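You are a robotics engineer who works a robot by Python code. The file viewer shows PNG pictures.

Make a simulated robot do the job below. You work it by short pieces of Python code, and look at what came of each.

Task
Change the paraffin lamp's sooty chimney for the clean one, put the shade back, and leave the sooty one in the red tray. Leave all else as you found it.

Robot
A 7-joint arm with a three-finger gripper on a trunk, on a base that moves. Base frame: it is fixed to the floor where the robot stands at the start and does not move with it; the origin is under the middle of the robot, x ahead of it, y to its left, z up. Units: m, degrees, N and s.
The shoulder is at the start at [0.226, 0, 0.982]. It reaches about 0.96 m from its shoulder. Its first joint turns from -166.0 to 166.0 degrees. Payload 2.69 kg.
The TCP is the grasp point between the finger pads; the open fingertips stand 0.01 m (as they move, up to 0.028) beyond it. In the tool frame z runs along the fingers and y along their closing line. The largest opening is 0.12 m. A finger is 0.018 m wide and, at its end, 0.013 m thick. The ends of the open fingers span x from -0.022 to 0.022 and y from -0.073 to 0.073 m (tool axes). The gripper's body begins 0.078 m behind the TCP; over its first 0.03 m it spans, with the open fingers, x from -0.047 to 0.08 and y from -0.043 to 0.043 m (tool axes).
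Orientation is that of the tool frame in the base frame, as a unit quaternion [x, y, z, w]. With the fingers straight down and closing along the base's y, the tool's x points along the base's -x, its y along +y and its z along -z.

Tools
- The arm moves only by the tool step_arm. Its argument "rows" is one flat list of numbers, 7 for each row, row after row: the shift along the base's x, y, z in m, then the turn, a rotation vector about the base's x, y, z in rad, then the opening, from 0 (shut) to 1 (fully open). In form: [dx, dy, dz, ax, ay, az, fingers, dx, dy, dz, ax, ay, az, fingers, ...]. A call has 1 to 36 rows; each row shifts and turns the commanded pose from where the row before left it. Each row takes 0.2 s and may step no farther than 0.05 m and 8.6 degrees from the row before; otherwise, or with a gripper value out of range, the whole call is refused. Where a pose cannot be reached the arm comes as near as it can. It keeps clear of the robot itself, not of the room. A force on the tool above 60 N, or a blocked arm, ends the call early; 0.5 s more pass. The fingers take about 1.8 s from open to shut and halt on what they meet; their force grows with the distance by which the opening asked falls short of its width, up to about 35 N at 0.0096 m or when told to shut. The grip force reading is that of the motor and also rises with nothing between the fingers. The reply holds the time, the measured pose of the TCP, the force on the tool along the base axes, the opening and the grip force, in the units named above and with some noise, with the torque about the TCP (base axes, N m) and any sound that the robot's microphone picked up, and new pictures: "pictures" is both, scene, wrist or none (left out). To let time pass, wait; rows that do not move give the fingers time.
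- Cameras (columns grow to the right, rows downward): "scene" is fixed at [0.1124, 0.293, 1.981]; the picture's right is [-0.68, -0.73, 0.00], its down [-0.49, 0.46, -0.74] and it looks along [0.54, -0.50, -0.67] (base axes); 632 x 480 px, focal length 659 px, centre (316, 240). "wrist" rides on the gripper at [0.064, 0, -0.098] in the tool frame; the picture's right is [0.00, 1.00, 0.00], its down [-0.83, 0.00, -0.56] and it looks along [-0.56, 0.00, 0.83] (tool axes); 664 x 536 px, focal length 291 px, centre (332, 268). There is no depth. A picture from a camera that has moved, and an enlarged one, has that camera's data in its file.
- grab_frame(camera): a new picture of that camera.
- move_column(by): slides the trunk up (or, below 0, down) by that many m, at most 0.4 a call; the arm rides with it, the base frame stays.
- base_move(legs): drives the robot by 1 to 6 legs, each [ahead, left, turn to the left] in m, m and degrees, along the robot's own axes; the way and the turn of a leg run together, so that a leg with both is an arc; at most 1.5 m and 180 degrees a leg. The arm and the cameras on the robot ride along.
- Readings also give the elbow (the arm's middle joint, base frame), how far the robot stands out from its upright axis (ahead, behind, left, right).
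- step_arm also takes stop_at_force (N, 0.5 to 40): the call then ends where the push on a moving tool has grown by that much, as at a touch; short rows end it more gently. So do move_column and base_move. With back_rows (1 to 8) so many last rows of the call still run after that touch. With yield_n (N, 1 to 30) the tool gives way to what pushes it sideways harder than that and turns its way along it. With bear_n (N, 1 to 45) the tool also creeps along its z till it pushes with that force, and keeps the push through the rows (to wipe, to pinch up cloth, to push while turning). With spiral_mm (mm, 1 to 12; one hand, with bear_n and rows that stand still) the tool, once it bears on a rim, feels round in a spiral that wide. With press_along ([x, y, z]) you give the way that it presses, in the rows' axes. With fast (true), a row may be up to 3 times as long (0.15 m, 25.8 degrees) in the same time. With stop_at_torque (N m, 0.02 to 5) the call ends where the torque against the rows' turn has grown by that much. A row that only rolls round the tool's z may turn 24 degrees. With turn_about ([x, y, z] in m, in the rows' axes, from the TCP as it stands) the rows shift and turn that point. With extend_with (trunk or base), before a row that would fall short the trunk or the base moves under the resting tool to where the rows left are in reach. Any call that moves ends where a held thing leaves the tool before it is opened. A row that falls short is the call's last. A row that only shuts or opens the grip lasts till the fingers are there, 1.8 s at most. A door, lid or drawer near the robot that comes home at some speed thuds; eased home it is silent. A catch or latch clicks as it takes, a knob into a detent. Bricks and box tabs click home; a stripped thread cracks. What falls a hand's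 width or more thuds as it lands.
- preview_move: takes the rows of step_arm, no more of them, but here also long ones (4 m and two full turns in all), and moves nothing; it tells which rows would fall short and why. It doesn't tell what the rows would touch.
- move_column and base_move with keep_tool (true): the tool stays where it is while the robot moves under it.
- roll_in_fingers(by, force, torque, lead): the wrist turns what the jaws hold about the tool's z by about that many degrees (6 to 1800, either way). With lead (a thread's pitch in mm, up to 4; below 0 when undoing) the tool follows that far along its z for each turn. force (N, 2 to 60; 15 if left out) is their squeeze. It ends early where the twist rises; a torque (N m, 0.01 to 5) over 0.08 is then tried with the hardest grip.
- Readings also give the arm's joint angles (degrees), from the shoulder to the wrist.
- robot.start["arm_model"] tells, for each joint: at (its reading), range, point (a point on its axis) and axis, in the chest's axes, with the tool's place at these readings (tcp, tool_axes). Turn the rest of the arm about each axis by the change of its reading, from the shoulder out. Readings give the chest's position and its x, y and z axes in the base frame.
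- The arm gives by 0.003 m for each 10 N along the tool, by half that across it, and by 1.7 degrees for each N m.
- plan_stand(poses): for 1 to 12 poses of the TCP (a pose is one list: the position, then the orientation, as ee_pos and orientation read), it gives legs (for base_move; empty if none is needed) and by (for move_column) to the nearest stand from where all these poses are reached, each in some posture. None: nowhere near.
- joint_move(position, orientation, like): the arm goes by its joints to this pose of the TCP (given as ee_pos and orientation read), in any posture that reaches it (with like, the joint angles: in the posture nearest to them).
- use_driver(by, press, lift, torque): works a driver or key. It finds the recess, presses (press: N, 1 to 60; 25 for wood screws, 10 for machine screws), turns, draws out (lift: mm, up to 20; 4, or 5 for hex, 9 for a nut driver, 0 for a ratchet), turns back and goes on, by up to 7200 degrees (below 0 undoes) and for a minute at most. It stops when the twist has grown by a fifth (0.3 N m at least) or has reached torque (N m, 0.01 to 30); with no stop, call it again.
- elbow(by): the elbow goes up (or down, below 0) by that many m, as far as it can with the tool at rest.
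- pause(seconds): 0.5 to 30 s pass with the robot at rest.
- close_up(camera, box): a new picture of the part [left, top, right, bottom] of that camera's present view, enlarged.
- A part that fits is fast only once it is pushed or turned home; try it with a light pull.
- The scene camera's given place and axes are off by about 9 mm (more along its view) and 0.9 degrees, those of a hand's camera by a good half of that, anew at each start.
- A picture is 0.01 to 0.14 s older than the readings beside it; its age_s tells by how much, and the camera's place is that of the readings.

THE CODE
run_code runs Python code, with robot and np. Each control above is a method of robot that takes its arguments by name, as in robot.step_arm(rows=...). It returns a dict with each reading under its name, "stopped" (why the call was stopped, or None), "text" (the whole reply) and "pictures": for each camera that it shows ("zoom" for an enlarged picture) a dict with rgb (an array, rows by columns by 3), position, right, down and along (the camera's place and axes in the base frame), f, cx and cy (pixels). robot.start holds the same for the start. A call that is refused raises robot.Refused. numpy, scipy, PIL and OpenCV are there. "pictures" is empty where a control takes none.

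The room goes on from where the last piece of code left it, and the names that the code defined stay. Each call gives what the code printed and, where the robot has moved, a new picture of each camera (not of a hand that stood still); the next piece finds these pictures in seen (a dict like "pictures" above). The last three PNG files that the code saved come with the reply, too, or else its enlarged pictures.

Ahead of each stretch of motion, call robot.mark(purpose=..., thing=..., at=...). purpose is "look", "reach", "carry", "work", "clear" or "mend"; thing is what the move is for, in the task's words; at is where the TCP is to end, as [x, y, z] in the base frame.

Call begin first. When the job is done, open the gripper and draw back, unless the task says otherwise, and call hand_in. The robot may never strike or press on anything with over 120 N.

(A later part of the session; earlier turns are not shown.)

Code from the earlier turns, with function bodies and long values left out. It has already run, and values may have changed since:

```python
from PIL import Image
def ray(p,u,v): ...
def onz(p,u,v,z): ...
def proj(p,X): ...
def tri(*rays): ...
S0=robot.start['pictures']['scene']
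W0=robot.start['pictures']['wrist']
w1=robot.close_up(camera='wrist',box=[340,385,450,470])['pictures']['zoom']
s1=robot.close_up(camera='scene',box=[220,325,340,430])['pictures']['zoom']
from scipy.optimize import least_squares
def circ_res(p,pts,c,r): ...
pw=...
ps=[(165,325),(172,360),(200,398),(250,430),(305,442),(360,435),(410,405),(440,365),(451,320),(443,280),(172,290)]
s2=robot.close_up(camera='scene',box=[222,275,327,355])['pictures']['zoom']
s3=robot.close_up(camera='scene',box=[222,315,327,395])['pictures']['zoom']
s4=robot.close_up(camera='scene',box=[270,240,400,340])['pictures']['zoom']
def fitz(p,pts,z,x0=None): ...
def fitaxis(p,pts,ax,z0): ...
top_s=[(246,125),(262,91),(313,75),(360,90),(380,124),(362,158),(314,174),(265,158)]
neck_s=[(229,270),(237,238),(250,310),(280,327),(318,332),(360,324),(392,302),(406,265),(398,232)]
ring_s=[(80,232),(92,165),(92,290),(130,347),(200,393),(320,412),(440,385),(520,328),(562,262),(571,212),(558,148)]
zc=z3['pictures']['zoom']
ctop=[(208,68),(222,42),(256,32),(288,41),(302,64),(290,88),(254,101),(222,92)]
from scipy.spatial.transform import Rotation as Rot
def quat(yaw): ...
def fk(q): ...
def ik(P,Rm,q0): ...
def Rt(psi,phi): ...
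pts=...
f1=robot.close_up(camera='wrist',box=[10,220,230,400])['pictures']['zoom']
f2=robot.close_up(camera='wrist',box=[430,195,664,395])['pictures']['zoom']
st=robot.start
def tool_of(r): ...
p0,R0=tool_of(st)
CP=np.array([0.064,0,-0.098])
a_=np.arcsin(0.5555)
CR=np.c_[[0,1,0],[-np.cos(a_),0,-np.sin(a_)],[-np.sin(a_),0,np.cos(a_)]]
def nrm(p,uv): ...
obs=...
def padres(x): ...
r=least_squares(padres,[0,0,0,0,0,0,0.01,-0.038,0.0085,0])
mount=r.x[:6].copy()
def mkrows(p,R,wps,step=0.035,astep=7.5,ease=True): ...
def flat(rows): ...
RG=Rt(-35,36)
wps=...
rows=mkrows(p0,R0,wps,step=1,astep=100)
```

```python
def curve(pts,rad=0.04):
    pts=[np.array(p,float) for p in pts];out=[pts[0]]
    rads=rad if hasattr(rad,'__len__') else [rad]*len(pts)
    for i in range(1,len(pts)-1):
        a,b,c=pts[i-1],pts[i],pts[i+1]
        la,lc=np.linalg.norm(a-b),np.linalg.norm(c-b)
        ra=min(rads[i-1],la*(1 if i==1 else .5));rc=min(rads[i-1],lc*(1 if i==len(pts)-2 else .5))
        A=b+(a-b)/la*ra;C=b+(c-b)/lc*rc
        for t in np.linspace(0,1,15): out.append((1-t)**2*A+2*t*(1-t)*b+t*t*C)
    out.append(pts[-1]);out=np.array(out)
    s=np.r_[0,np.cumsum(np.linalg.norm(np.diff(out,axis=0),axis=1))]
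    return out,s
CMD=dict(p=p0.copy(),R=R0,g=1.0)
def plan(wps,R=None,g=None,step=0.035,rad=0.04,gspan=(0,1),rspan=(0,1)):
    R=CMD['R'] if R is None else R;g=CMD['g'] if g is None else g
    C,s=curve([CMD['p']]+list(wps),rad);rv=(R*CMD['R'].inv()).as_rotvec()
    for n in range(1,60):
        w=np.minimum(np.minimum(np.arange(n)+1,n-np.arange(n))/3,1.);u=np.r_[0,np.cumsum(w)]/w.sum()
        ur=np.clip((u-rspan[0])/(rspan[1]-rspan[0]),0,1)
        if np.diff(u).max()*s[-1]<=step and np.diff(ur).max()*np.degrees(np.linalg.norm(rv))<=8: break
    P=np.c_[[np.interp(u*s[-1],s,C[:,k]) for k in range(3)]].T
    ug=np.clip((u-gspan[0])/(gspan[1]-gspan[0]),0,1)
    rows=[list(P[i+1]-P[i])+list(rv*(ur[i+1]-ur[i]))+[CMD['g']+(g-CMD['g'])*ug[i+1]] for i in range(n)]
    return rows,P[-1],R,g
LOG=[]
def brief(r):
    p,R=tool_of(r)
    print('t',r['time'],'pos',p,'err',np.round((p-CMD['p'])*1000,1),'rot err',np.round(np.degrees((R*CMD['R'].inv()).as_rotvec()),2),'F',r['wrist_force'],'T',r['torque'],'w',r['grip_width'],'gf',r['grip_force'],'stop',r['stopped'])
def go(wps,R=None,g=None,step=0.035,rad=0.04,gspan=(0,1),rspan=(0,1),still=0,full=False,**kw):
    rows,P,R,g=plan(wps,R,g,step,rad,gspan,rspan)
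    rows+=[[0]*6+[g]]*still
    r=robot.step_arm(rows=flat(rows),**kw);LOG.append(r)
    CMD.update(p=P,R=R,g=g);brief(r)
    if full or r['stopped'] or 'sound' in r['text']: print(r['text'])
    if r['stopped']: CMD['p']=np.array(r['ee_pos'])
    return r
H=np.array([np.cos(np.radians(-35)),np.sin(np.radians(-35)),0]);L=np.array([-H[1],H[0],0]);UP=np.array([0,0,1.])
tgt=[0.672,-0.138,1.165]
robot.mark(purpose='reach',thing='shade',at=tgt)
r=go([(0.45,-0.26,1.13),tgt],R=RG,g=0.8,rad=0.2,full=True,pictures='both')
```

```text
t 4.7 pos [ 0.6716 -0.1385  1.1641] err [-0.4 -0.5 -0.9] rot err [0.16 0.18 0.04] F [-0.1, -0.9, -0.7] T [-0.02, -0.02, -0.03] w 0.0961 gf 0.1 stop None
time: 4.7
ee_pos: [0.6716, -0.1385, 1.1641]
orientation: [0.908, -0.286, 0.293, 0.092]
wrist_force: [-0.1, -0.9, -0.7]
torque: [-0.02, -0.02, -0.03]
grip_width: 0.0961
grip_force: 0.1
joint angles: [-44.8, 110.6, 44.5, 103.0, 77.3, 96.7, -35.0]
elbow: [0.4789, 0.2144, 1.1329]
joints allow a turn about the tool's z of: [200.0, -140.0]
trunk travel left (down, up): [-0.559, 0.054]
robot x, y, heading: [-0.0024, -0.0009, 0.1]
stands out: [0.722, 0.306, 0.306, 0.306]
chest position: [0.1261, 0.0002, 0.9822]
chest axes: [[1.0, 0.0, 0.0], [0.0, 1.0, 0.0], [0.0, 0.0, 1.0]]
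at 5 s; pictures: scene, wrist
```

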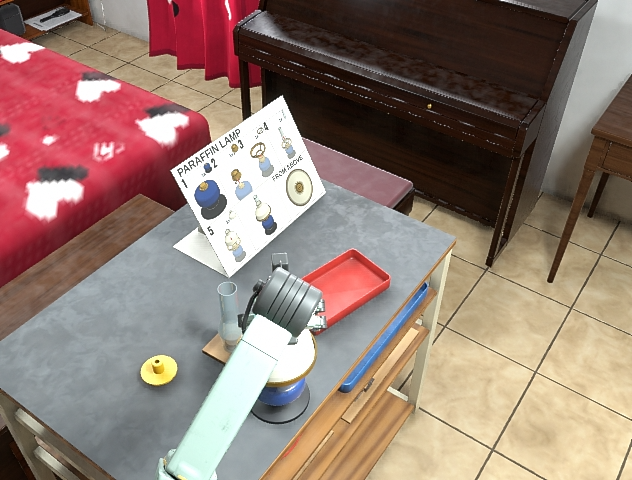

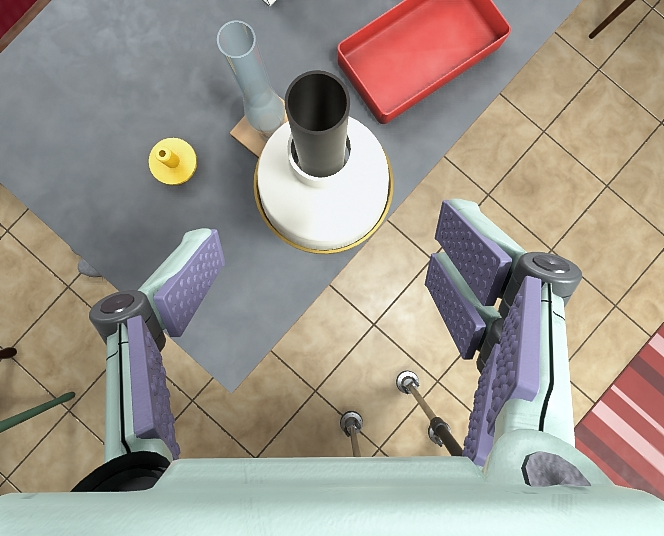

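```python
def zoom(box,cam='wrist'):
    r=robot.close_up(camera=cam,box=box);return r['pictures']['zoom']
A0=seen['wrist']
rr=robot.close_up(camera='wrist',box=[250,62,395,192]);print(rr.keys(),rr['text']);A1=rr['pictures']['zoom']
A2=zoom([235,115,415,262]);A3=zoom([170,10,350,165])
for p in (LOG[-1]['pictures']['wrist'],A0,A1,A2,A3): print({a:b for a,b in p.items() if a!='rgb'})
print(CMD['p']+CMD['R'].apply(CP),(CMD['R'].as_matrix()@CR).T)
```

```text
dict_keys(['stopped', 'text', '4.12 times; it has an f, cx and cy of its own', 'pictures']) 4.12 times; it has an f, cx and cy of its own
{'position': array([ 0.6677, -0.1339,  1.2819]), 'right': array([-0.5696, -0.8219,  0.0018]), 'down': array([-0.8213,  0.5692, -0.0383]), 'along': array([ 0.0305, -0.0233, -0.9993]), 'f': 291.4, 'cx': 332.0, 'cy': 268.0, 'age_s': 0.026}
{'position': array([ 0.6677, -0.1339,  1.2819]), 'right': array([-0.5696, -0.8219,  0.0018]), 'down': array([-0.8213,  0.5692, -0.0383]), 'along': array([ 0.0305, -0.0233, -0.9993]), 'f': 291.4, 'cx': 332.0, 'cy': 268.0, 'age_s': 0.026}
{'position': array([ 0.6677, -0.1339,  1.2819]), 'right': array([-0.5696, -0.8219,  0.0018]), 'down': array([-0.8213,  0.5692, -0.0383]), 'along': array([ 0.0305, -0.0233, -0.9993]), 'f': 1201.5, 'cx': 371.2, 'cy': 849.4, 'age_s': 0.026}
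{'position': array([ 0.6677, -0.1339,  1.2819]), 'right': array([-0.5696, -0.8219,  0.0018]), 'down': array([-0.8213,  0.5692, -0.0383]), 'along': array([ 0.0305, -0.0233, -0.9993]), 'f': 1062.6, 'cx': 357.5, 'cy': 557.9, 'age_s': 0.026}
{'position': array([ 0.6677, -0.1339,  1.2819]), 'right': array([-0.5696, -0.8219,  0.0018]), 'down': array([-0.8213,  0.5692, -0.0383]), 'along': array([ 0.0305, -0.0233, -0.9993]), 'f': 1007.7, 'cx': 581.0, 'cy': 892.2, 'age_s': 0.026}
[ 0.66722773 -0.13465842  1.28190192] [[-5.73576436e-01 -8.19152044e-01  2.77555756e-17]
 [-8.18517788e-01  5.73132326e-01 -3.93442166e-02]
 [ 3.22288955e-02 -2.25669156e-02 -9.99225717e-01]]
at 5 s; pictures: 024_zoom.png, 025_zoom.png, 026_zoom.png
```

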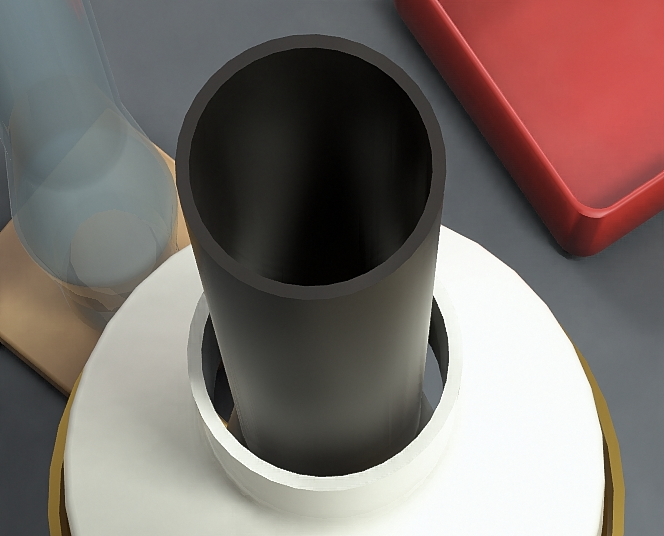

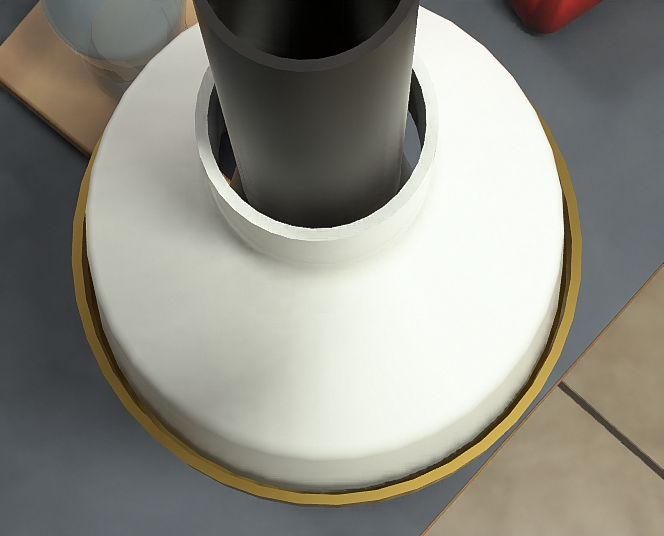

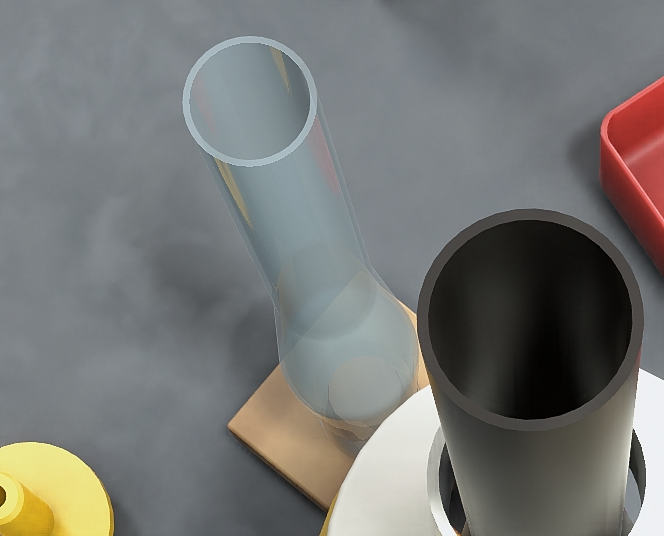

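```python
import cv2
from scipy.ndimage import map_coordinates,gaussian_filter
def corr(p,m,n=None):
    """apply correction m (camera-frame shift, rot)"""
    M=np.c_[p['right'],p['down'],p['along']];U,_,Vt=np.linalg.svd(M);M=U@Vt
    m=np.array(m,float)+(0 if n is None else n)
    M2=M@Rot.from_rotvec(m[3:]).as_matrix()
    q=dict(p);q.update(position=np.array(p['position'])+M@m[:3],right=M2[:,0],down=M2[:,1],along=M2[:,2]);return q
def cres(p,pts,c,r):
    pts=np.array(pts,float)
    d=p['along']+np.outer((pts[:,0]-p['cx'])/p['f'],p['right'])+np.outer((pts[:,1]-p['cy'])/p['f'],p['down'])
    t=(c[2]-p['position'][2])/d[:,2];P=p['position']+d*t[:,None]
    return (np.linalg.norm(P[:,:2]-c[:2],axis=1)-r)/t   # radians-ish
CIRC=[('s','S',s1,'base',ps),('w','W0',w1,'base',pw),('s','S',s2,'top',top_s),('s','S',s2,'neck',neck_s),('s','S',s3,'ring',ring_s),('s','S',zc,'ctop',ctop),
('w','A',A1,'top',[(176,166),(214,72),(311,34),(406,72),(446,168),(405,262),(311,299),(215,260)]),
('w','A',A1,'neck',[(187,358),(199,302),(206,424),(257,472),(326,491),(395,472),(445,424),(463,357),(452,305)]),
('w','A',A2,'ring',[(72,255),(84,180),(92,348),(150,433),(235,487),(330,503),(430,480),(510,425),(562,346),(582,250),(566,165)]),
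('w','A',A3,'ctop',[(182,101),(201,56),(250,36),(298,55),(318,101),(298,147),(250,166),(202,147)])]
PNT=[('s','S',zc,'b1',(135,358)),('w','A',A3,'b1',(228,427)),('s','S',zc,'b2',(268,224)),('w','A',A3,'b2',(365,268)),
('s','S',S0,'yel',(157,361.3)),('w','A',A3,'yel',(-3,494)),
('s','S',s4,'t1',(219,419)),('w','A',A1,'t1',(594,214)),('s','S',s4,'t2',(581,178)),('w','A',A0,'t2',(509,31))]
for q in PNT:
    pass
def bundle(CIRC,PNT,circ0,extra=None,verbose=True):
    views=sorted({c[1] for c in CIRC+PNT if c[0]=='w'});pn=sorted({c[3] for c in PNT});cn=list(circ0)
    x0=[0]*12+[0]*(6*len(views))
    for k in cn: x0+=list(circ0[k])
    for k in pn: x0+=list(tri(*[ray(c[2],*c[4]) for c in PNT if c[3]==k])[0])
    def un(x):
        i=12+6*len(views)
        return x[:6],x[6:12],{v:x[12+6*j:18+6*j] for j,v in enumerate(views)},{k:x[i+4*j:i+4*j+4] for j,k in enumerate(cn)},{k:x[i+4*len(cn)+3*j:][:3] for j,k in enumerate(pn)}
    def f(x):
        sc,wm,vn,C,P=un(x);out=[]
        cam=lambda c:corr(c[2],sc) if c[0]=='s' else corr(c[2],wm,vn[c[1]])
        for c in CIRC: out+=list(cres(cam(c),c[4],C[c[3]][:3],C[c[3]][3])*c[2]['f']/1.5*min(1,np.sqrt(12/len(c[4]))))
        for c in PNT: out+=list((proj(cam(c),P[c[3]])[0]-c[4])/2.5)
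        out+=list(sc[:3]/0.007)+list(sc[3:]/0.011)+list(wm[:3]/0.0035)+list(wm[3:]/0.007)
        for v in vn.values(): out+=list(v[:3]/0.0007)+list(v[3:]/0.002)
        if extra: out+=list(extra(C,P,wm))
        return np.array(out)
    r=least_squares(f,x0,x_scale=0.001);sd=np.sqrt(np.diag(np.linalg.pinv(r.jac.T@r.jac)))
    a,b=un(r.x),un(sd)
    if verbose:
        print('cost',r.cost,len(r.fun),'scene',a[0].round(4),'\nwrist',a[1].round(4),b[1].round(4))
        for k in a[2]: print(' view',k,a[2][k].round(4))
        for k in cn: print(k,a[3][k].round(4),b[3][k].round(4))
        for k in pn: print(k,a[4][k].round(4))
    return a
circ0=dict(base=[0.758,-0.197,0.807,0.065],top=[0.758,-0.197,1.11,0.02],neck=[0.758,-0.197,1.048,0.0277],ring=[0.758,-0.197,0.956,0.08],ctop=[0.925,-0.21,0.997,0.02])
def extra(C,P,wm):
    return np.r_[(C['ring'][:2]-C['base'][:2])/0.0005,(C['top'][:2]-C['base'][:2])/0.001,(C['neck'][:2]-C['base'][:2])/0.001,(C['top'][3]-C['ctop'][3])/0.0001,(P['b1'][2]-P['b2'][2])/0.0005,(P['t1'][2]-P['t2'][2])/0.0005]
B=bundle(CIRC,PNT,circ0,extra)
print('pads say',(CR.T@mount[:3]).round(4),(CR.T@mount[3:]).round(4))
```

```text
cost 49.30608446227996 150 scene [-0.0066  0.0082 -0.0041  0.0015 -0.0026 -0.0145] 
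wrist [ 0.0032  0.0006  0.0001  0.0039 -0.0017  0.0074] [0.0019 0.0023 0.0031 0.0023 0.0025 0.0045]
 view A [ 0.0001 -0.      0.     -0.002  -0.001   0.    ]
 view W0 [ 0.      0.0001 -0.      0.0023  0.0009  0.0006]
base [ 0.761  -0.1918  0.8014  0.0657] [0.0033 0.0017 0.0049 0.0005]
top [ 0.7597 -0.1915  1.107   0.0202] [0.0032 0.0018 0.0036 0.0002]
neck [ 0.7605 -0.1916  1.0431  0.0278] [0.0032 0.0017 0.0038 0.0002]
ring [ 0.7617 -0.1917  0.9504  0.0802] [0.0032 0.0017 0.0042 0.0006]
ctop [ 0.9251 -0.198   0.991   0.0202] [0.0048 0.0025 0.0046 0.0002]
b1 [ 0.9618 -0.1375  0.8075]
b2 [ 0.9878 -0.2344  0.8074]
t1 [ 0.8344 -0.3613  0.8212]
t2 [ 0.8307 -0.6078  0.8212]
yel [ 0.9751 -0.0356  0.8406]
pads say [ 0.0009  0.0005 -0.0026] [0.0175 0.01   0.0063]
at 5 s; pictures: none, as the robot has not moved
```

```python
RG=Rt(-35,30)
AX=np.array([0.7605,-0.1916,0])
tgt=AX-0.030*H+UP*1.10
wps=[(tgt,RG,.8),(AX-0.009*H+UP*1.056,RG,.8),(AX-0.009*H+UP*1.245,RG,.8),((0.76,-0.05,1.245),RG,.8),((0.77,0.01,1.1),RG,.8),((0.77,0.01,0.91),RG,.8),(AX+UP*1.16,RG,.8),((0.885,-0.44,1.06),RG,.8),((0.885,-0.44,0.96),RG,.8),((0.925,-0.2,0.96),RG,.8),((0.925,-0.2,1.16),RG,.8)]
t=robot.preview_move(rows=flat(mkrows(CMD['p'],CMD['R'],wps,step=1,astep=100)))['text'];print(t)
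if t.startswith('every'):
    robot.mark(purpose='reach',thing='shade',at=list(tgt))
    r=go([tgt],R=RG,g=0.68,step=0.025,pictures='wrist')
    B0=r['pictures']['wrist']
    c=proj(B0,AX+UP*1.05)[0];print(c)
    B1=zoom([c[0]-90,c[1]-85,c[0]+90,c[1]+60]);B2=zoom([c[0]-130,c[1]-100,c[0]+130,c[1]+110])
    c=proj(B0,[0.925,-0.198,0.94])[0];B3=zoom([c[0]-90,max(0,c[1]-70),c[0]+90,c[1]+75])
```

```text
would fall short: row 8 (row 8: the arm is stretched; short by 0.012 m and 0.0 degrees; another posture of the arm reaches the last pose; with extend_with the robot looks for a place from which the rows are in reach)
at 5 s; pictures: scene, wrist
```

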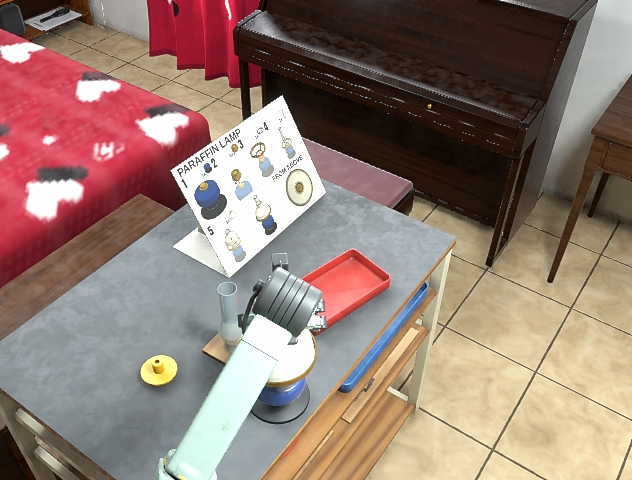

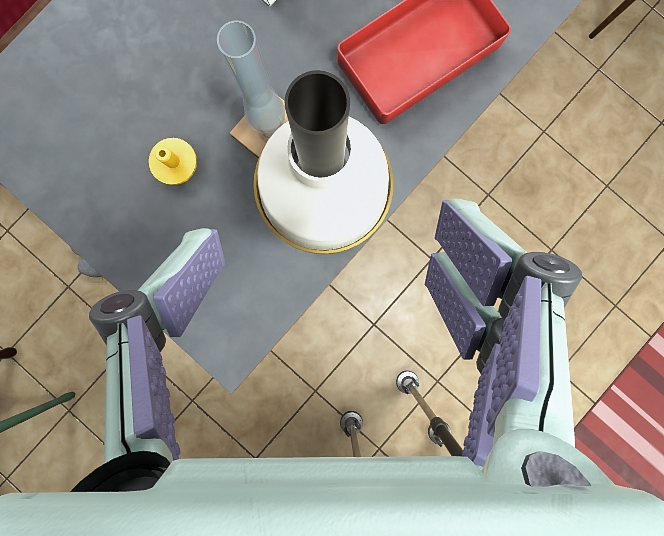

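```python
robot.mark(purpose='reach',thing='shade',at=list(tgt))
r=go([tgt],R=RG,g=0.68,step=0.025,pictures='wrist')
B0=r['pictures']['wrist']
c=proj(B0,AX+UP*1.05)[0];print(c)
B1=zoom([int(v) for v in [c[0]-90,c[1]-85,c[0]+90,c[1]+60]]);B2=zoom([int(v) for v in [c[0]-130,c[1]-100,c[0]+130,c[1]+110]])
c=proj(B0,[0.925,-0.198,0.94])[0];B3=zoom([int(v) for v in [c[0]-90,max(0,c[1]-70),c[0]+90,c[1]+75]])
```

```text
t 6.4 pos [ 0.7361 -0.1751  1.1002] err [ 0.2 -0.7  0.2] rot err [ 0.1  -0.06 -0.04] F [-0.3, 0.2, -0.5] T [0.01, -0.01, 0.01] w 0.0828 gf 0.1 stop None
[331.55441041 206.39265605]
at 6 s; pictures: scene, wrist, 030_zoom.png, 031_zoom.png, 032_zoom.png
```

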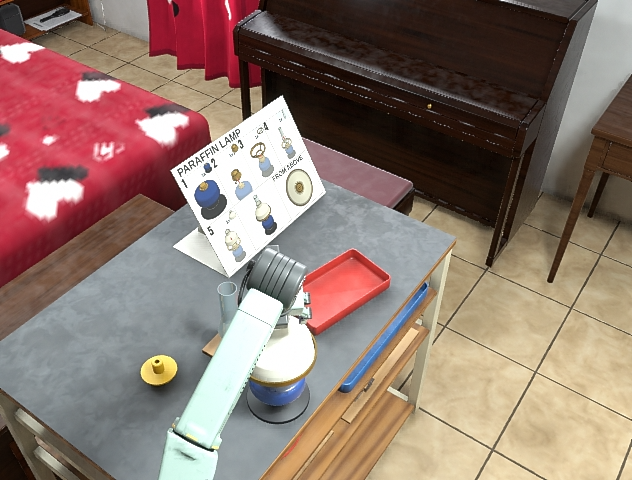

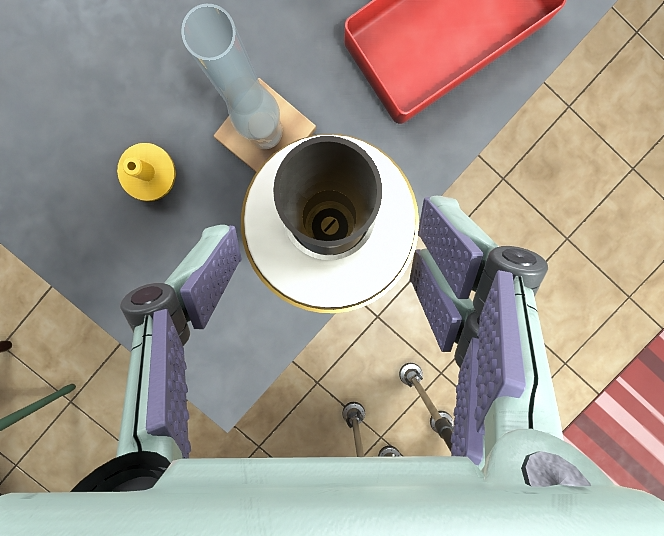

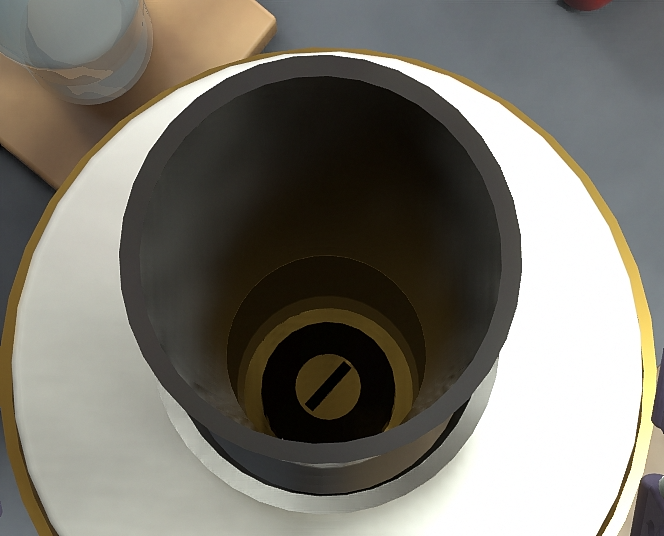

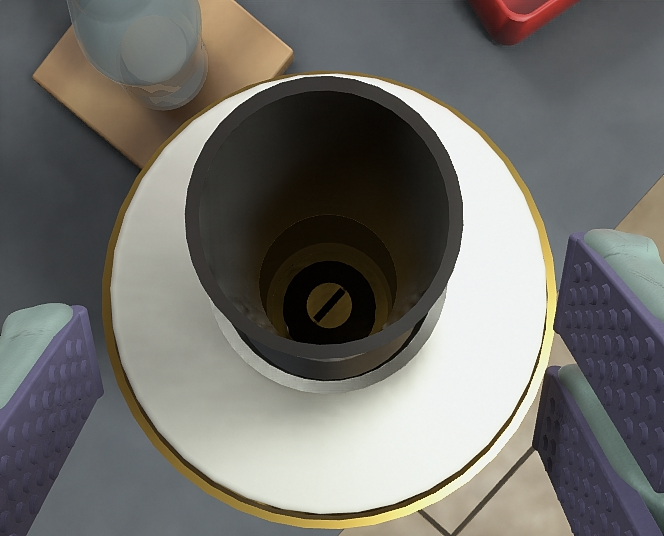

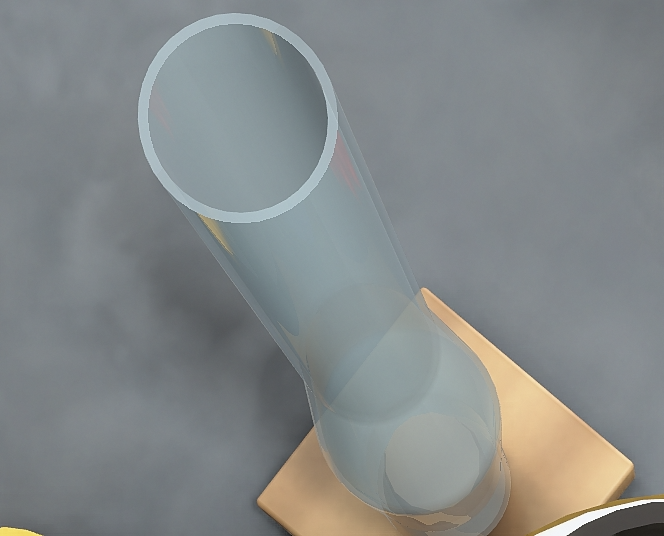

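```python
def snap(p,pts,win=5,n=60,arc=True):
    """fit ellipse through rough points, refine on edges near those points"""
    img=gaussian_filter(p['rgb'].astype(float),(0.8,0.8,0));pts=np.array(pts,float)
    P=np.array([onz(p,*q,0.9) for q in pts])[:,:2]
    s=np.linalg.lstsq(np.c_[2*P,np.ones(len(P))],(P**2).sum(1),rcond=None)[0];R=np.sqrt(s[2]+s[0]**2+s[1]**2)
    a=np.arctan2(P[:,1]-s[1],P[:,0]-s[0]);out=[]
    for th in np.linspace(0,2*np.pi,n,endpoint=False):
        if arc and np.abs((a-th+np.pi)%(2*np.pi)-np.pi).min()>np.radians(9): continue
        e=np.array([np.cos(th),np.sin(th)])
        q=proj(p,np.r_[s[:2]+R*e,0.9])[0];q2=proj(p,np.r_[s[:2]+1.01*R*e,0.9])[0];nn=(q2-q)/np.linalg.norm(q2-q)
        t=np.arange(-win,win+.01,0.25);U=q+np.outer(t,nn)
        if U.min()<1 or U[:,0].max()>img.shape[1]-2 or U[:,1].max()>img.shape[0]-2: continue
        v=np.array([map_coordinates(img[...,k],[U[:,1],U[:,0]],order=3,prefilter=False) for k in range(3)])
        g=np.linalg.norm(np.gradient(v,axis=1),axis=0);i=g.argmax()
        if 0<i<len(t)-1: out.append(U[i])
    out=np.array(out)
    for _ in range(2):
        r=least_squares(lambda x:cres(p,out,np.r_[x[:2],0.9],x[2])*p['f'],np.r_[s[:2],R],loss='soft_l1',x_scale=0.001)
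        out=out[np.abs(r.fun)<2.0]
    return out
CIRC+=[('w','B',B1,'top',[(120,255),(176,115),(321,55),(463,114),(522,260),(466,403),(321,463),(176,401)]),
('w','B',B1,'neck',[(160,388),(200,456),(262,500),(328,513),(395,498),(455,455),(495,372)]),
('w','B',B2,'ring',[(102,298),(165,142),(328,70),(488,137),(556,298),(492,461),(330,528),(167,460)]),
('w','B',B3,'ctop',[(138,118),(167,44),(237,13),(308,44),(338,118),(309,192),(238,223),(167,192)])]
PNT+=[('w','B',B3,'b1',(257,502)),('w','B',B3,'b2',(424,287)),('w','B',B2,'t1',(519,18)),('w','B',B0,'yel',(131.5,166.5))]
C2=[]
for c in CIRC:
    if c[3] in('top','neck','ctop'):
        s=snap(c[2],c[4],win=3,arc=c[3]=='neck');C2.append(c[:4]+(s,))
    else: C2.append(c)
B=bundle(C2,PNT,circ0,extra)
g1=zoom([170,215,280,335]);g2=zoom([395,190,520,355])
```

```text
cost 49.18411651834869 541 scene [-0.003   0.0071  0.0002  0.0005 -0.0035 -0.0148] 
wrist [ 0.005   0.0016 -0.0023  0.0031 -0.0026  0.0106] [0.0017 0.0021 0.0029 0.0021 0.0022 0.0041]
 view A [ 0.0007  0.0007  0.0002 -0.0027 -0.0004  0.0009]
 view B [-0.0006 -0.0007 -0.0003  0.0005 -0.0007 -0.0002]
 view W0 [ 0.0001  0.0001 -0.      0.0025  0.0008  0.0002]
base [ 0.7571 -0.1923  0.8064  0.0653] [0.0025 0.0014 0.004  0.0004]
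top [ 0.7562 -0.1923  1.1095  0.0201] [0.0024 0.0015 0.003  0.0001]
neck [ 0.7566 -0.1922  1.047   0.0277] [0.0024 0.0015 0.0032 0.0002]
ring [ 0.7575 -0.1921  0.9549  0.0797] [0.0024 0.0014 0.0034 0.0005]
ctop [ 0.9224 -0.1996  0.9922  0.0201] [0.0034 0.0021 0.0036 0.0002]
b1 [ 0.958  -0.1389  0.8105]
b2 [ 0.9838 -0.235   0.8105]
t1 [ 0.8281 -0.3592  0.829 ]
t2 [ 0.8243 -0.6026  0.829 ]
yel [ 0.9692 -0.0379  0.8468]
at 6 s; pictures: 034_zoom.png, 035_zoom.png
```

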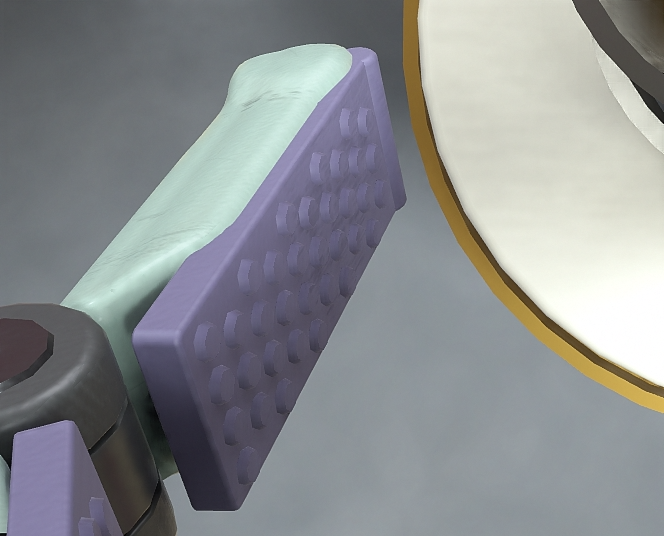

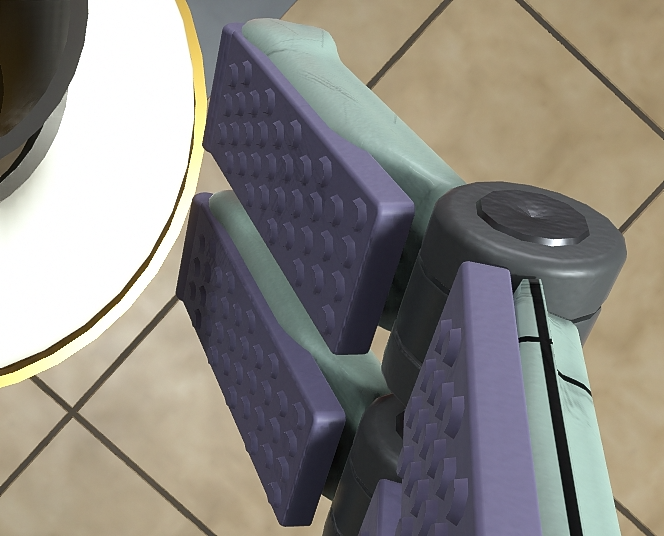

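```python
obs2=[(g1,(373,50),-1,0.009,1),(g1,(406,206),-1,-0.009,1),(g1,(182,336),-1,0.009,0),(g1,(240,510),-1,-0.009,0),
(g2,(224,24),1,0.022,1),(g2,(204,148),1,0.004,1),(g2,(377,206),1,0.022,0),(g2,(332,354),1,0.004,0),
(g2,(194,194),1,-0.004,1),(g2,(177,297),1,-0.022,1),(g2,(315,418),1,-0.004,0),(g2,(282,526),1,-0.022,0)]
def padres2(wm,y):
    c=CP+CR@wm[:3];R=CR@Rot.from_rotvec(wm[3:]).as_matrix();out=[]
    for ob,w,tip in((obs,0.12,y[0]),(obs2,0.0822,y[1])):
      for p,uv,s,xx,t in ob:
        cen={0.009:0,-0.009:0,0.022:1,0.004:1,-0.004:-1,-0.022:-1}[xx]
        X=np.array([cen*y[6]+np.sign(xx-cen*0.013)*y[3],s*(w/2+(y[4] if t else y[5])),tip if t else tip-y[2]]);Y=R.T@(X-c)
        out+=list((Y[:2]/Y[2]-nrm(p,uv)[:2])*p['f']/3)
    return np.r_[out,(y[0]-0.0095)/0.001,(y[3]-0.0088)/0.0005,y[4]/0.001,y[5]/0.001,(y[6]-0.013)/0.0004]
y0=[0.0095,0.023,0.048,0.0088,0,0,0.013]
r=least_squares(lambda x:np.r_[padres2(x[:6],x[6:]),(x[:6]-B[1])/np.array([.0017,.0021,.0029,.0021,.0022,.0041])],np.r_[B[1],y0],x_scale=0.001)
print(r.x.round(4),r.fun.round(1));ypad=r.x[6:]
wm_pad=r.x[:6];cov=np.linalg.inv(r.jac.T@r.jac)[:6,:6];print(np.sqrt(np.diag(cov)).round(4))
Lw=np.linalg.cholesky(np.linalg.inv(cov)).T
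def extra2(C,P,wm): return np.r_[extra(C,P,wm),0.7*Lw@(wm-wm_pad)]
B=bundle(C2,PNT,circ0,extra2)
```

```text
[ 0.0022 -0.0017 -0.0005  0.0022 -0.0008  0.008   0.0089  0.0219  0.0457
  0.0088  0.0003  0.0019  0.0128] [ 0.8  0.5 -0.6 -0.8  3.1 -0.8 -1.5  1.1  1.1 -0.4  0.4 -0.4 -0.6 -2.2
  0.4  1.2  1.2  0.2  0.9 -0.7  0.7  0.4  0.4  0.9  0.8  1.5  0.3 -1.
 -1.7 -0.3 -0.4  0.7 -0.4  0.8 -0.7 -0.3 -0.5 -0.3 -0.5  0.6 -0.2  0.8
 -0.2 -0.9 -0.6 -1.1 -0.8  0.4 -0.6  0.   0.3  1.9 -0.4 -1.6 -1.6  0.6
 -0.4  0.8 -0.6]
[0.0003 0.0006 0.0011 0.002  0.0019 0.0013]
cost 51.079708366794314 547 scene [-0.0043  0.0049 -0.0048 -0.0006 -0.0046 -0.0166] 
wrist [ 0.0023 -0.0014 -0.0008  0.0024 -0.0015  0.0083] [0.0002 0.0007 0.0014 0.0016 0.0015 0.0015]
 view A [ 0.0009  0.0011  0.0001 -0.0029 -0.0006  0.0009]
 view B [-0.0006 -0.0011 -0.0001  0.0005 -0.0007 -0.0001]
 view W0 [ 0.0001  0.0002 -0.      0.0024  0.0011  0.0002]
base [ 0.7612 -0.1922  0.8011  0.066 ] [0.001  0.0008 0.002  0.0002]
top [ 0.7604 -0.192   1.1069  0.0203] [0.0008 0.0007 0.0015 0.0001]
neck [ 0.7608 -0.192   1.0438  0.0279] [0.0009 0.0007 0.0016 0.0001]
ring [ 0.7616 -0.1919  0.951   0.0803] [0.0009 0.0007 0.0017 0.0003]
ctop [ 0.9278 -0.1991  0.9885  0.0203] [0.0017 0.0009 0.0021 0.0001]
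b1 [ 0.9635 -0.1379  0.805 ]
b2 [ 0.9897 -0.2347  0.805 ]
t1 [ 0.8331 -0.3603  0.8238]
t2 [ 0.8297 -0.6056  0.8238]
yel [ 0.9745 -0.036   0.8417]
at 6 s; pictures: none, as the robot has not moved
```

```python
WM=B[1].copy();SC=B[0].copy()
AX=np.array([0.7608,-0.192,0])
G_SH=AX-0.011*H+UP*1.0565
robot.mark(purpose='reach',thing='shade',at=list(G_SH))
rows,P,R,g=plan([G_SH],g=0.58,step=0.018)
rows+=[[0]*6+[0.41]]+[[0]*6+[0.41]]*2
r=robot.step_arm(rows=flat(rows),pictures='wrist');LOG.append(r);CMD.update(p=P,g=0.41);brief(r);print(r['text'])
C1=zoom([190,110,470,360])
```

```text
t 8.7 pos [ 0.7517 -0.1869  1.055 ] err [-0.1 -1.2 -1.5] rot err [ 0.12 -0.06 -0.15] F [-0.3, -0.1, -0.3] T [-0.03, 0.01, 0.01] w 0.0539 gf 14.0 stop None
time: 8.7
ee_pos: [0.7517, -0.1869, 1.055]
orientation: [0.921, -0.292, 0.247, 0.077]
wrist_force: [-0.3, -0.1, -0.3]
mean force: [0.18, -0.53, -0.13]
torque: [-0.03, 0.01, 0.01]
grip_width: 0.0539
grip_force: 14.0
joint angles: [-35.6, 105.4, 60.9, 98.3, 86.1, 90.4, -32.5]
elbow: [0.5219, 0.1716, 1.0944]
joints allow a turn about the tool's z of: [200.0, -140.0]
trunk travel left (down, up): [-0.559, 0.054]
robot x, y, heading: [-0.0024, -0.0009, 0.1]
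stands out: [0.792, 0.306, 0.306, 0.306]
chest position: [0.1261, 0.0002, 0.9826]
chest axes: [[1.0, 0.0, 0.0], [0.0, 1.0, 0.0], [0.0, 0.0, 1.0]]
at 9 s; pictures: scene, wrist, 037_zoom.png
```

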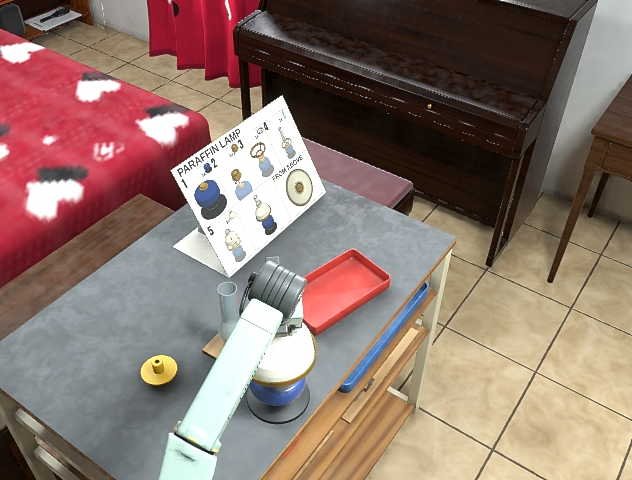

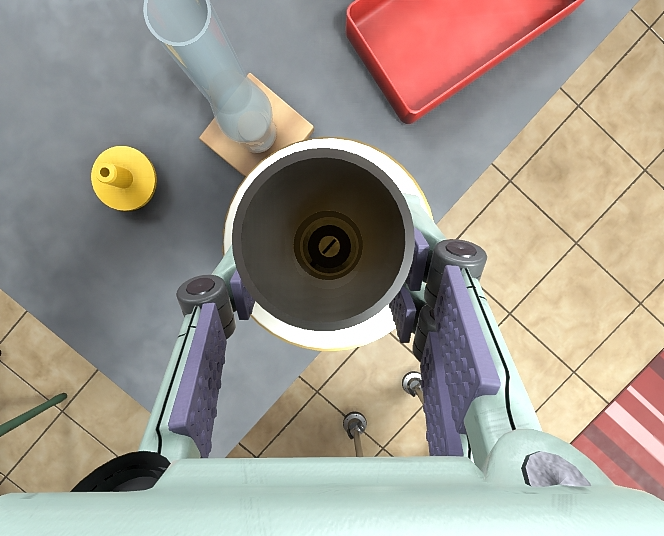

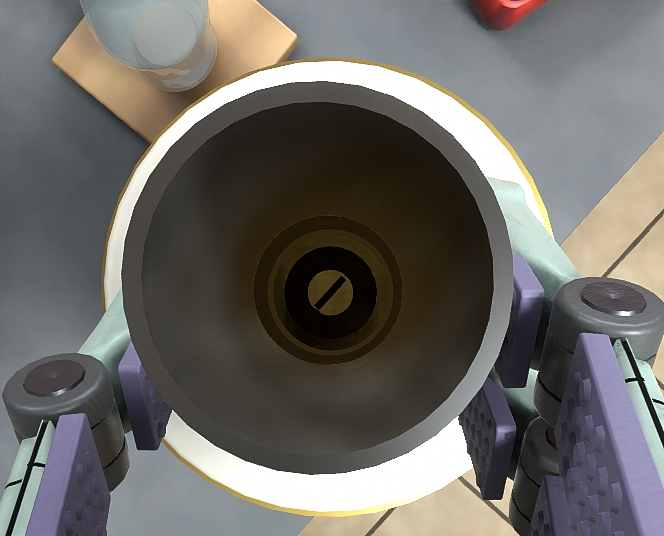

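```python
robot.mark(purpose='carry',thing='shade',at=list(G_SH+UP*0.075))
rows,P,R,g=plan([G_SH+UP*0.075],g=0.38,step=0.018,gspan=(0,1e-6))
rows=[[0]*6+[0.38]]+rows
r=robot.step_arm(rows=flat(rows),pictures='wrist');LOG.append(r);CMD.update(p=P,g=0.38);brief(r);print(r['text'])
D0=r['pictures']['wrist'];D1=zoom([230,160,430,325])
```

```text
t 10.6 pos [ 0.7511 -0.1859  1.1213] err [ -0.7  -0.2 -10.2] rot err [ 0.12 -0.06 -0.15] F [-0.4, 0.9, 0.2] T [0.02, -0.01, -0.01] w 0.0452 gf 0.0 stop stopped in row 7: the held thing left the tool; the commanded pose is now the measured one
time: 10.6
ee_pos: [0.7511, -0.1859, 1.1213]
orientation: [0.921, -0.292, 0.247, 0.077]
wrist_force: [-0.4, 0.9, 0.2]
torque: [0.02, -0.01, -0.01]
grip_width: 0.0452
grip_force: 0.0
joint angles: [-33.0, 111.4, 57.5, 89.3, 82.0, 94.7, -29.1]
elbow: [0.5172, 0.1529, 1.1316]
joints allow a turn about the tool's z of: [200.0, -140.0]
trunk travel left (down, up): [-0.56, 0.054]
robot x, y, heading: [-0.0024, -0.0009, 0.1]
stands out: [0.789, 0.306, 0.306, 0.306]
chest position: [0.1261, 0.0002, 0.9826]
chest axes: [[1.0, 0.0, 0.0001], [0.0, 1.0, 0.0], [-0.0001, 0.0, 1.0]]
stopped in row 7: the held thing left the tool; the commanded pose is now the measured one
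at 11 s; pictures: scene, wrist, 040_zoom.png
```

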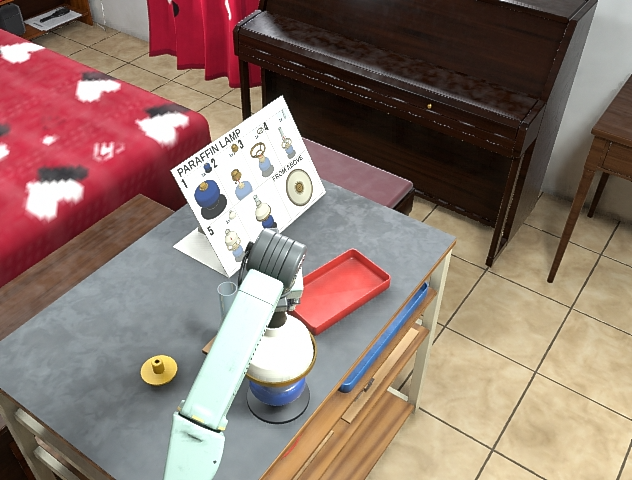

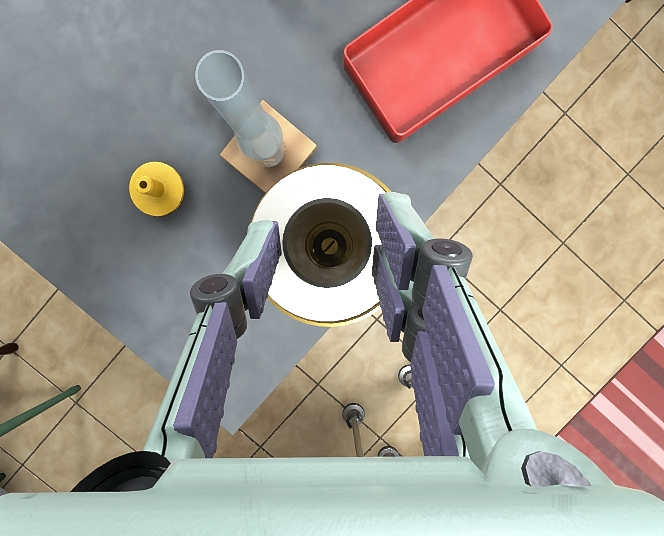

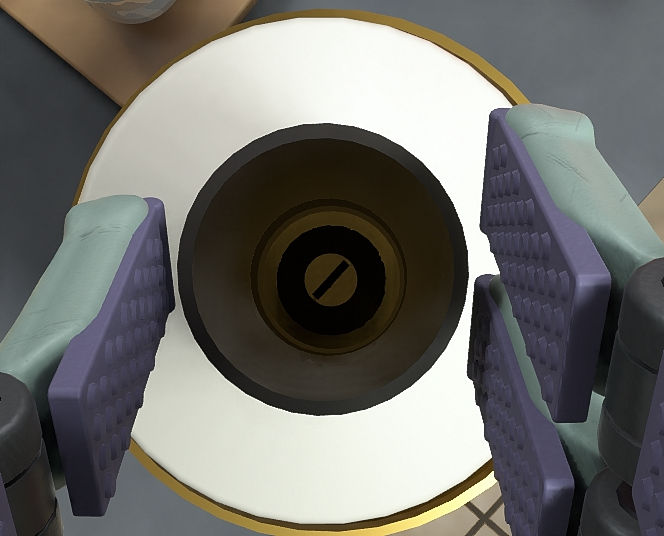

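```python
print(LOG[-1].keys())
sA=zoom([222,315,327,395],'scene');sB=zoom([220,325,340,430],'scene')
obs3=[(D1,(163,202),-1,0.009,1),(D1,(175,306),-1,-0.009,1),(D1,(80,395),-1,0.009,0),(D1,(105,514),-1,-0.009,0),
(D1,(491,111),1,0.022,1),(D1,(481,226),1,0.004,1),(D1,(582,277),1,0.022,0),(D1,(557,421),1,0.004,0),
(D1,(477,277),1,-0.004,1),(D1,(468,372),1,-0.022,1),(D1,(546,488),1,-0.004,0)]
c=CP+CR@WM[:3];Rc=CR@Rot.from_rotvec(WM[3:]).as_matrix()
for p,uv,s,x,t in obs3:
    d=Rc@nrm(p,uv);X=c+d*(x-c[0])/d[0];X2=c+d*(s*0.0228-c[1])/d[1];print(s,x,t,np.round(X,4),np.round(X2,4))
Image.fromarray(np.hstack([s3['rgb'],sA['rgb']])).save('cmp1.png')
Image.fromarray(np.hstack([s1['rgb'],sB['rgb']])).save('cmp2.png')
```

```text
dict_keys(['stopped', 'text', 'time', 'ee_pos', 'orientation', 'wrist_force', 'torque', 'grip_width', 'grip_force', 'joint angles', 'elbow', "joints allow a turn about the tool's z of", 'trunk travel left (down, up)', 'robot x, y, heading', 'stands out', 'chest position', 'chest axes', 'stopped in row 7', 'pictures'])
-1 0.009 1 [ 0.009  -0.0226  0.0258] [ 0.0086 -0.0228  0.0268]
-1 -0.009 1 [-0.009  -0.023   0.0272] [-0.0086 -0.0228  0.0265]
-1 0.009 0 [ 0.009  -0.024  -0.0204] [ 0.0116 -0.0228 -0.024 ]
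-1 -0.009 0 [-0.009  -0.0244 -0.0186] [-0.0044 -0.0228 -0.0235]
1 0.022 1 [0.022  0.0228 0.0255] [0.0221 0.0228 0.0252]
1 0.004 1 [0.004  0.0231 0.0275] [0.005  0.0228 0.0255]
1 0.022 0 [ 0.022   0.0251 -0.0201] [ 0.0264  0.0228 -0.028 ]
1 0.004 0 [ 0.004   0.0252 -0.0189] [ 0.0104  0.0228 -0.0271]
1 -0.004 1 [-0.004   0.023   0.0266] [-0.0033  0.0228  0.0253]
1 -0.022 1 [-0.022   0.023   0.0275] [-0.0212  0.0228  0.0263]
1 -0.004 0 [-0.004   0.0246 -0.0204] [ 0.0017  0.0228 -0.0268]
at 11 s; pictures: cmp1.png, cmp2.png
```

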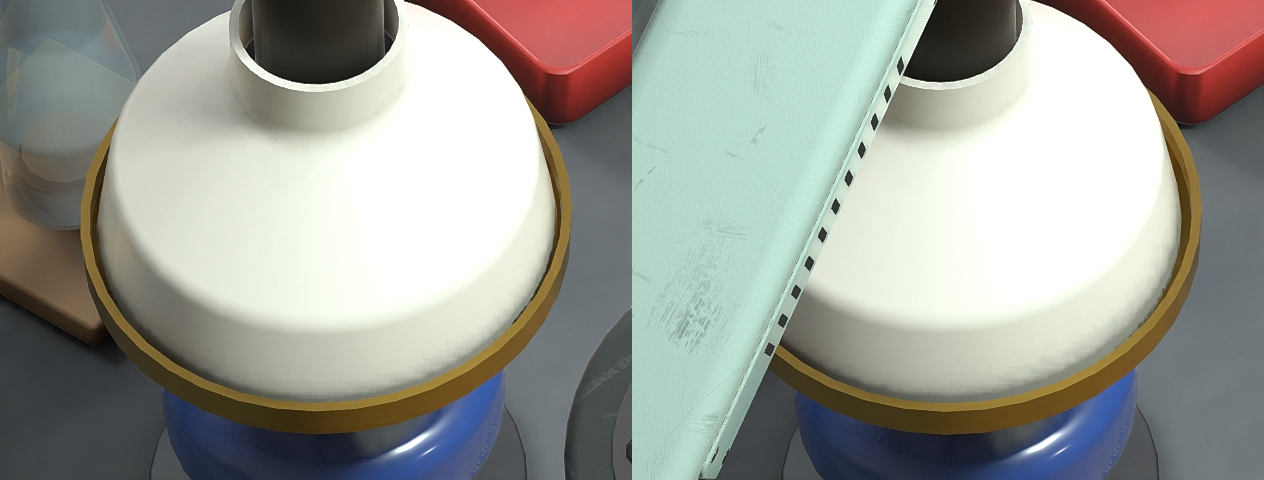

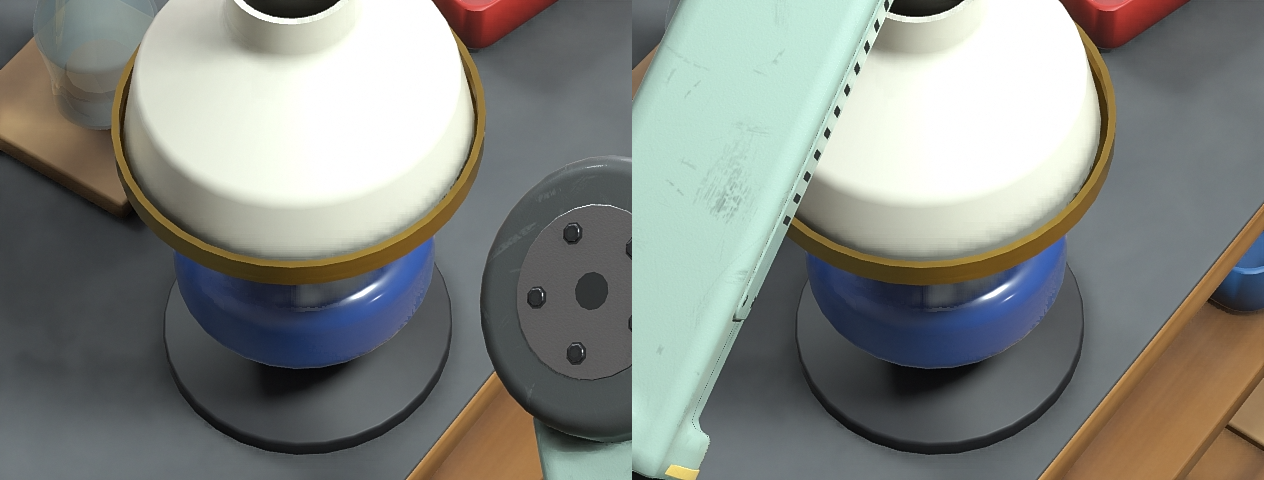

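```python
C3=C2+[('w','C',C1,'top',snap(C1,[(122,277),(178,139),(317,81),(456,139),(513,277),(456,416),(317,474),(178,416)],4,arc=False)),
('w','D',D1,'top',snap(D1,[(178,269),(220,166),(323,123),(426,166),(468,269),(426,372),(323,415),(220,372)],4,arc=False)),
('w','C',C1,'ring',[(102,280),(167,124),(328,57),(487,122),(548,222),(330,516),(200,473),(450,482)])]
B=bundle(C3,PNT,circ0,extra2)
def overlay(p,circs,name,m):
    q=corr(p,m);im=p['rgb'].copy();th=np.linspace(0,2*np.pi,90)
    for c in circs:
        for u in proj(q,np.c_[c[0]+c[3]*np.cos(th),c[1]+c[3]*np.sin(th),np.full_like(th,c[2])]):
            cv2.circle(im,(int(round(u[0])),int(round(u[1]))),1,(255,0,0),-1)
    if name: Image.fromarray(im).save(name)
    return im
n=B[3]['neck']
def enh(p):
    q=dict(p);q['rgb']=np.clip((p['rgb'].astype(float)-150)*2.4,0,255).astype(np.uint8);return q
cs=[n,n-[0,0,0.02,0]]
overlay(enh(s2),cs,'o1.png',B[0]);overlay(enh(A2),cs,'o2.png',B[1]+B[2]['A'])
for phi in (10,15,20,25):
  for psi in (-35,-50):
    out=[]
    for z in (1.2,1.22,1.235,1.25):
        q,e=ik(AX-0.006*H+UP*z-np.array([0.126,0,1.034]),Rt(psi,phi).as_matrix(),np.array([-25,118,52,70,82,103,-22.]));out.append(round(e,1))
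    print(phi,psi,out,q.round())
```

```text
cost 55.55336126485603 686 scene [-0.0046  0.004  -0.0038 -0.0013 -0.0043 -0.0166] 
wrist [ 0.0023 -0.0013 -0.0007  0.0024 -0.0011  0.0083] [0.0002 0.0007 0.0014 0.0016 0.0015 0.0015]
 view A [ 0.001   0.0011 -0.0003 -0.0033 -0.0009  0.0009]
 view B [-0.0005 -0.0008 -0.0006  0.0003 -0.0009 -0.0001]
 view C [-0.0005 -0.      0.001   0.0007  0.0005  0.    ]
 view D [ 0.0004 -0.0002  0.      0.0003  0.0004  0.    ]
 view W0 [ 0.0002  0.0004 -0.0001  0.0019  0.0011  0.0001]
base [ 0.7608 -0.1921  0.8019  0.0659] [0.0008 0.0007 0.0019 0.0002]
top [ 0.76   -0.1919  1.1076  0.0202] [0.0007 0.0005 0.0015 0.0001]
neck [ 0.7604 -0.1918  1.0446  0.0278] [0.0007 0.0006 0.0015 0.0001]
ring [ 0.7611 -0.1917  0.9519  0.0802] [0.0008 0.0006 0.0016 0.0003]
ctop [ 0.9271 -0.199   0.9892  0.0202] [0.0015 0.0007 0.002  0.0001]
b1 [ 0.9628 -0.1378  0.8058]
b2 [ 0.9889 -0.2345  0.8058]
t1 [ 0.8326 -0.36    0.8244]
t2 [ 0.8292 -0.6051  0.8243]
yel [ 0.9737 -0.0361  0.8425]
10 -35 [np.float64(0.0), np.float64(6.1), np.float64(13.5), np.float64(20.9)] [-17. 122.  63.  58.  76. 113. -17.]
10 -50 [np.float64(0.0), np.float64(5.2), np.float64(12.6), np.float64(20.0)] [-17. 122.  63.  56.  74. 113.  -2.]
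15 -35 [np.float64(0.0), np.float64(0.0), np.float64(0.0), np.float64(6.2)] [-17. 122.  61.  58.  78. 113. -17.]
15 -50 [np.float64(0.0), np.float64(0.0), np.float64(0.0), np.float64(4.8)] [-17. 122.  62.  55.  75. 113.  -2.]
20 -35 [np.float64(0.0), np.float64(0.0), np.float64(0.0), np.float64(0.0)] [-19. 120.  58.  62.  81. 111. -19.]
20 -50 [np.float64(0.0), np.float64(0.0), np.float64(0.0), np.float64(0.0)] [-18. 119.  56.  59.  79. 112.  -4.]
25 -35 [np.float64(0.0), np.float64(0.0), np.float64(0.0), np.float64(0.0)] [-23. 119.  55.  69.  82. 107. -22.]
25 -50 [np.float64(0.0), np.float64(0.0), np.float64(0.0), np.float64(0.0)] [-22. 116.  53.  66.  79. 108.  -6.]
at 11 s; pictures: o1.png, o2.png
```

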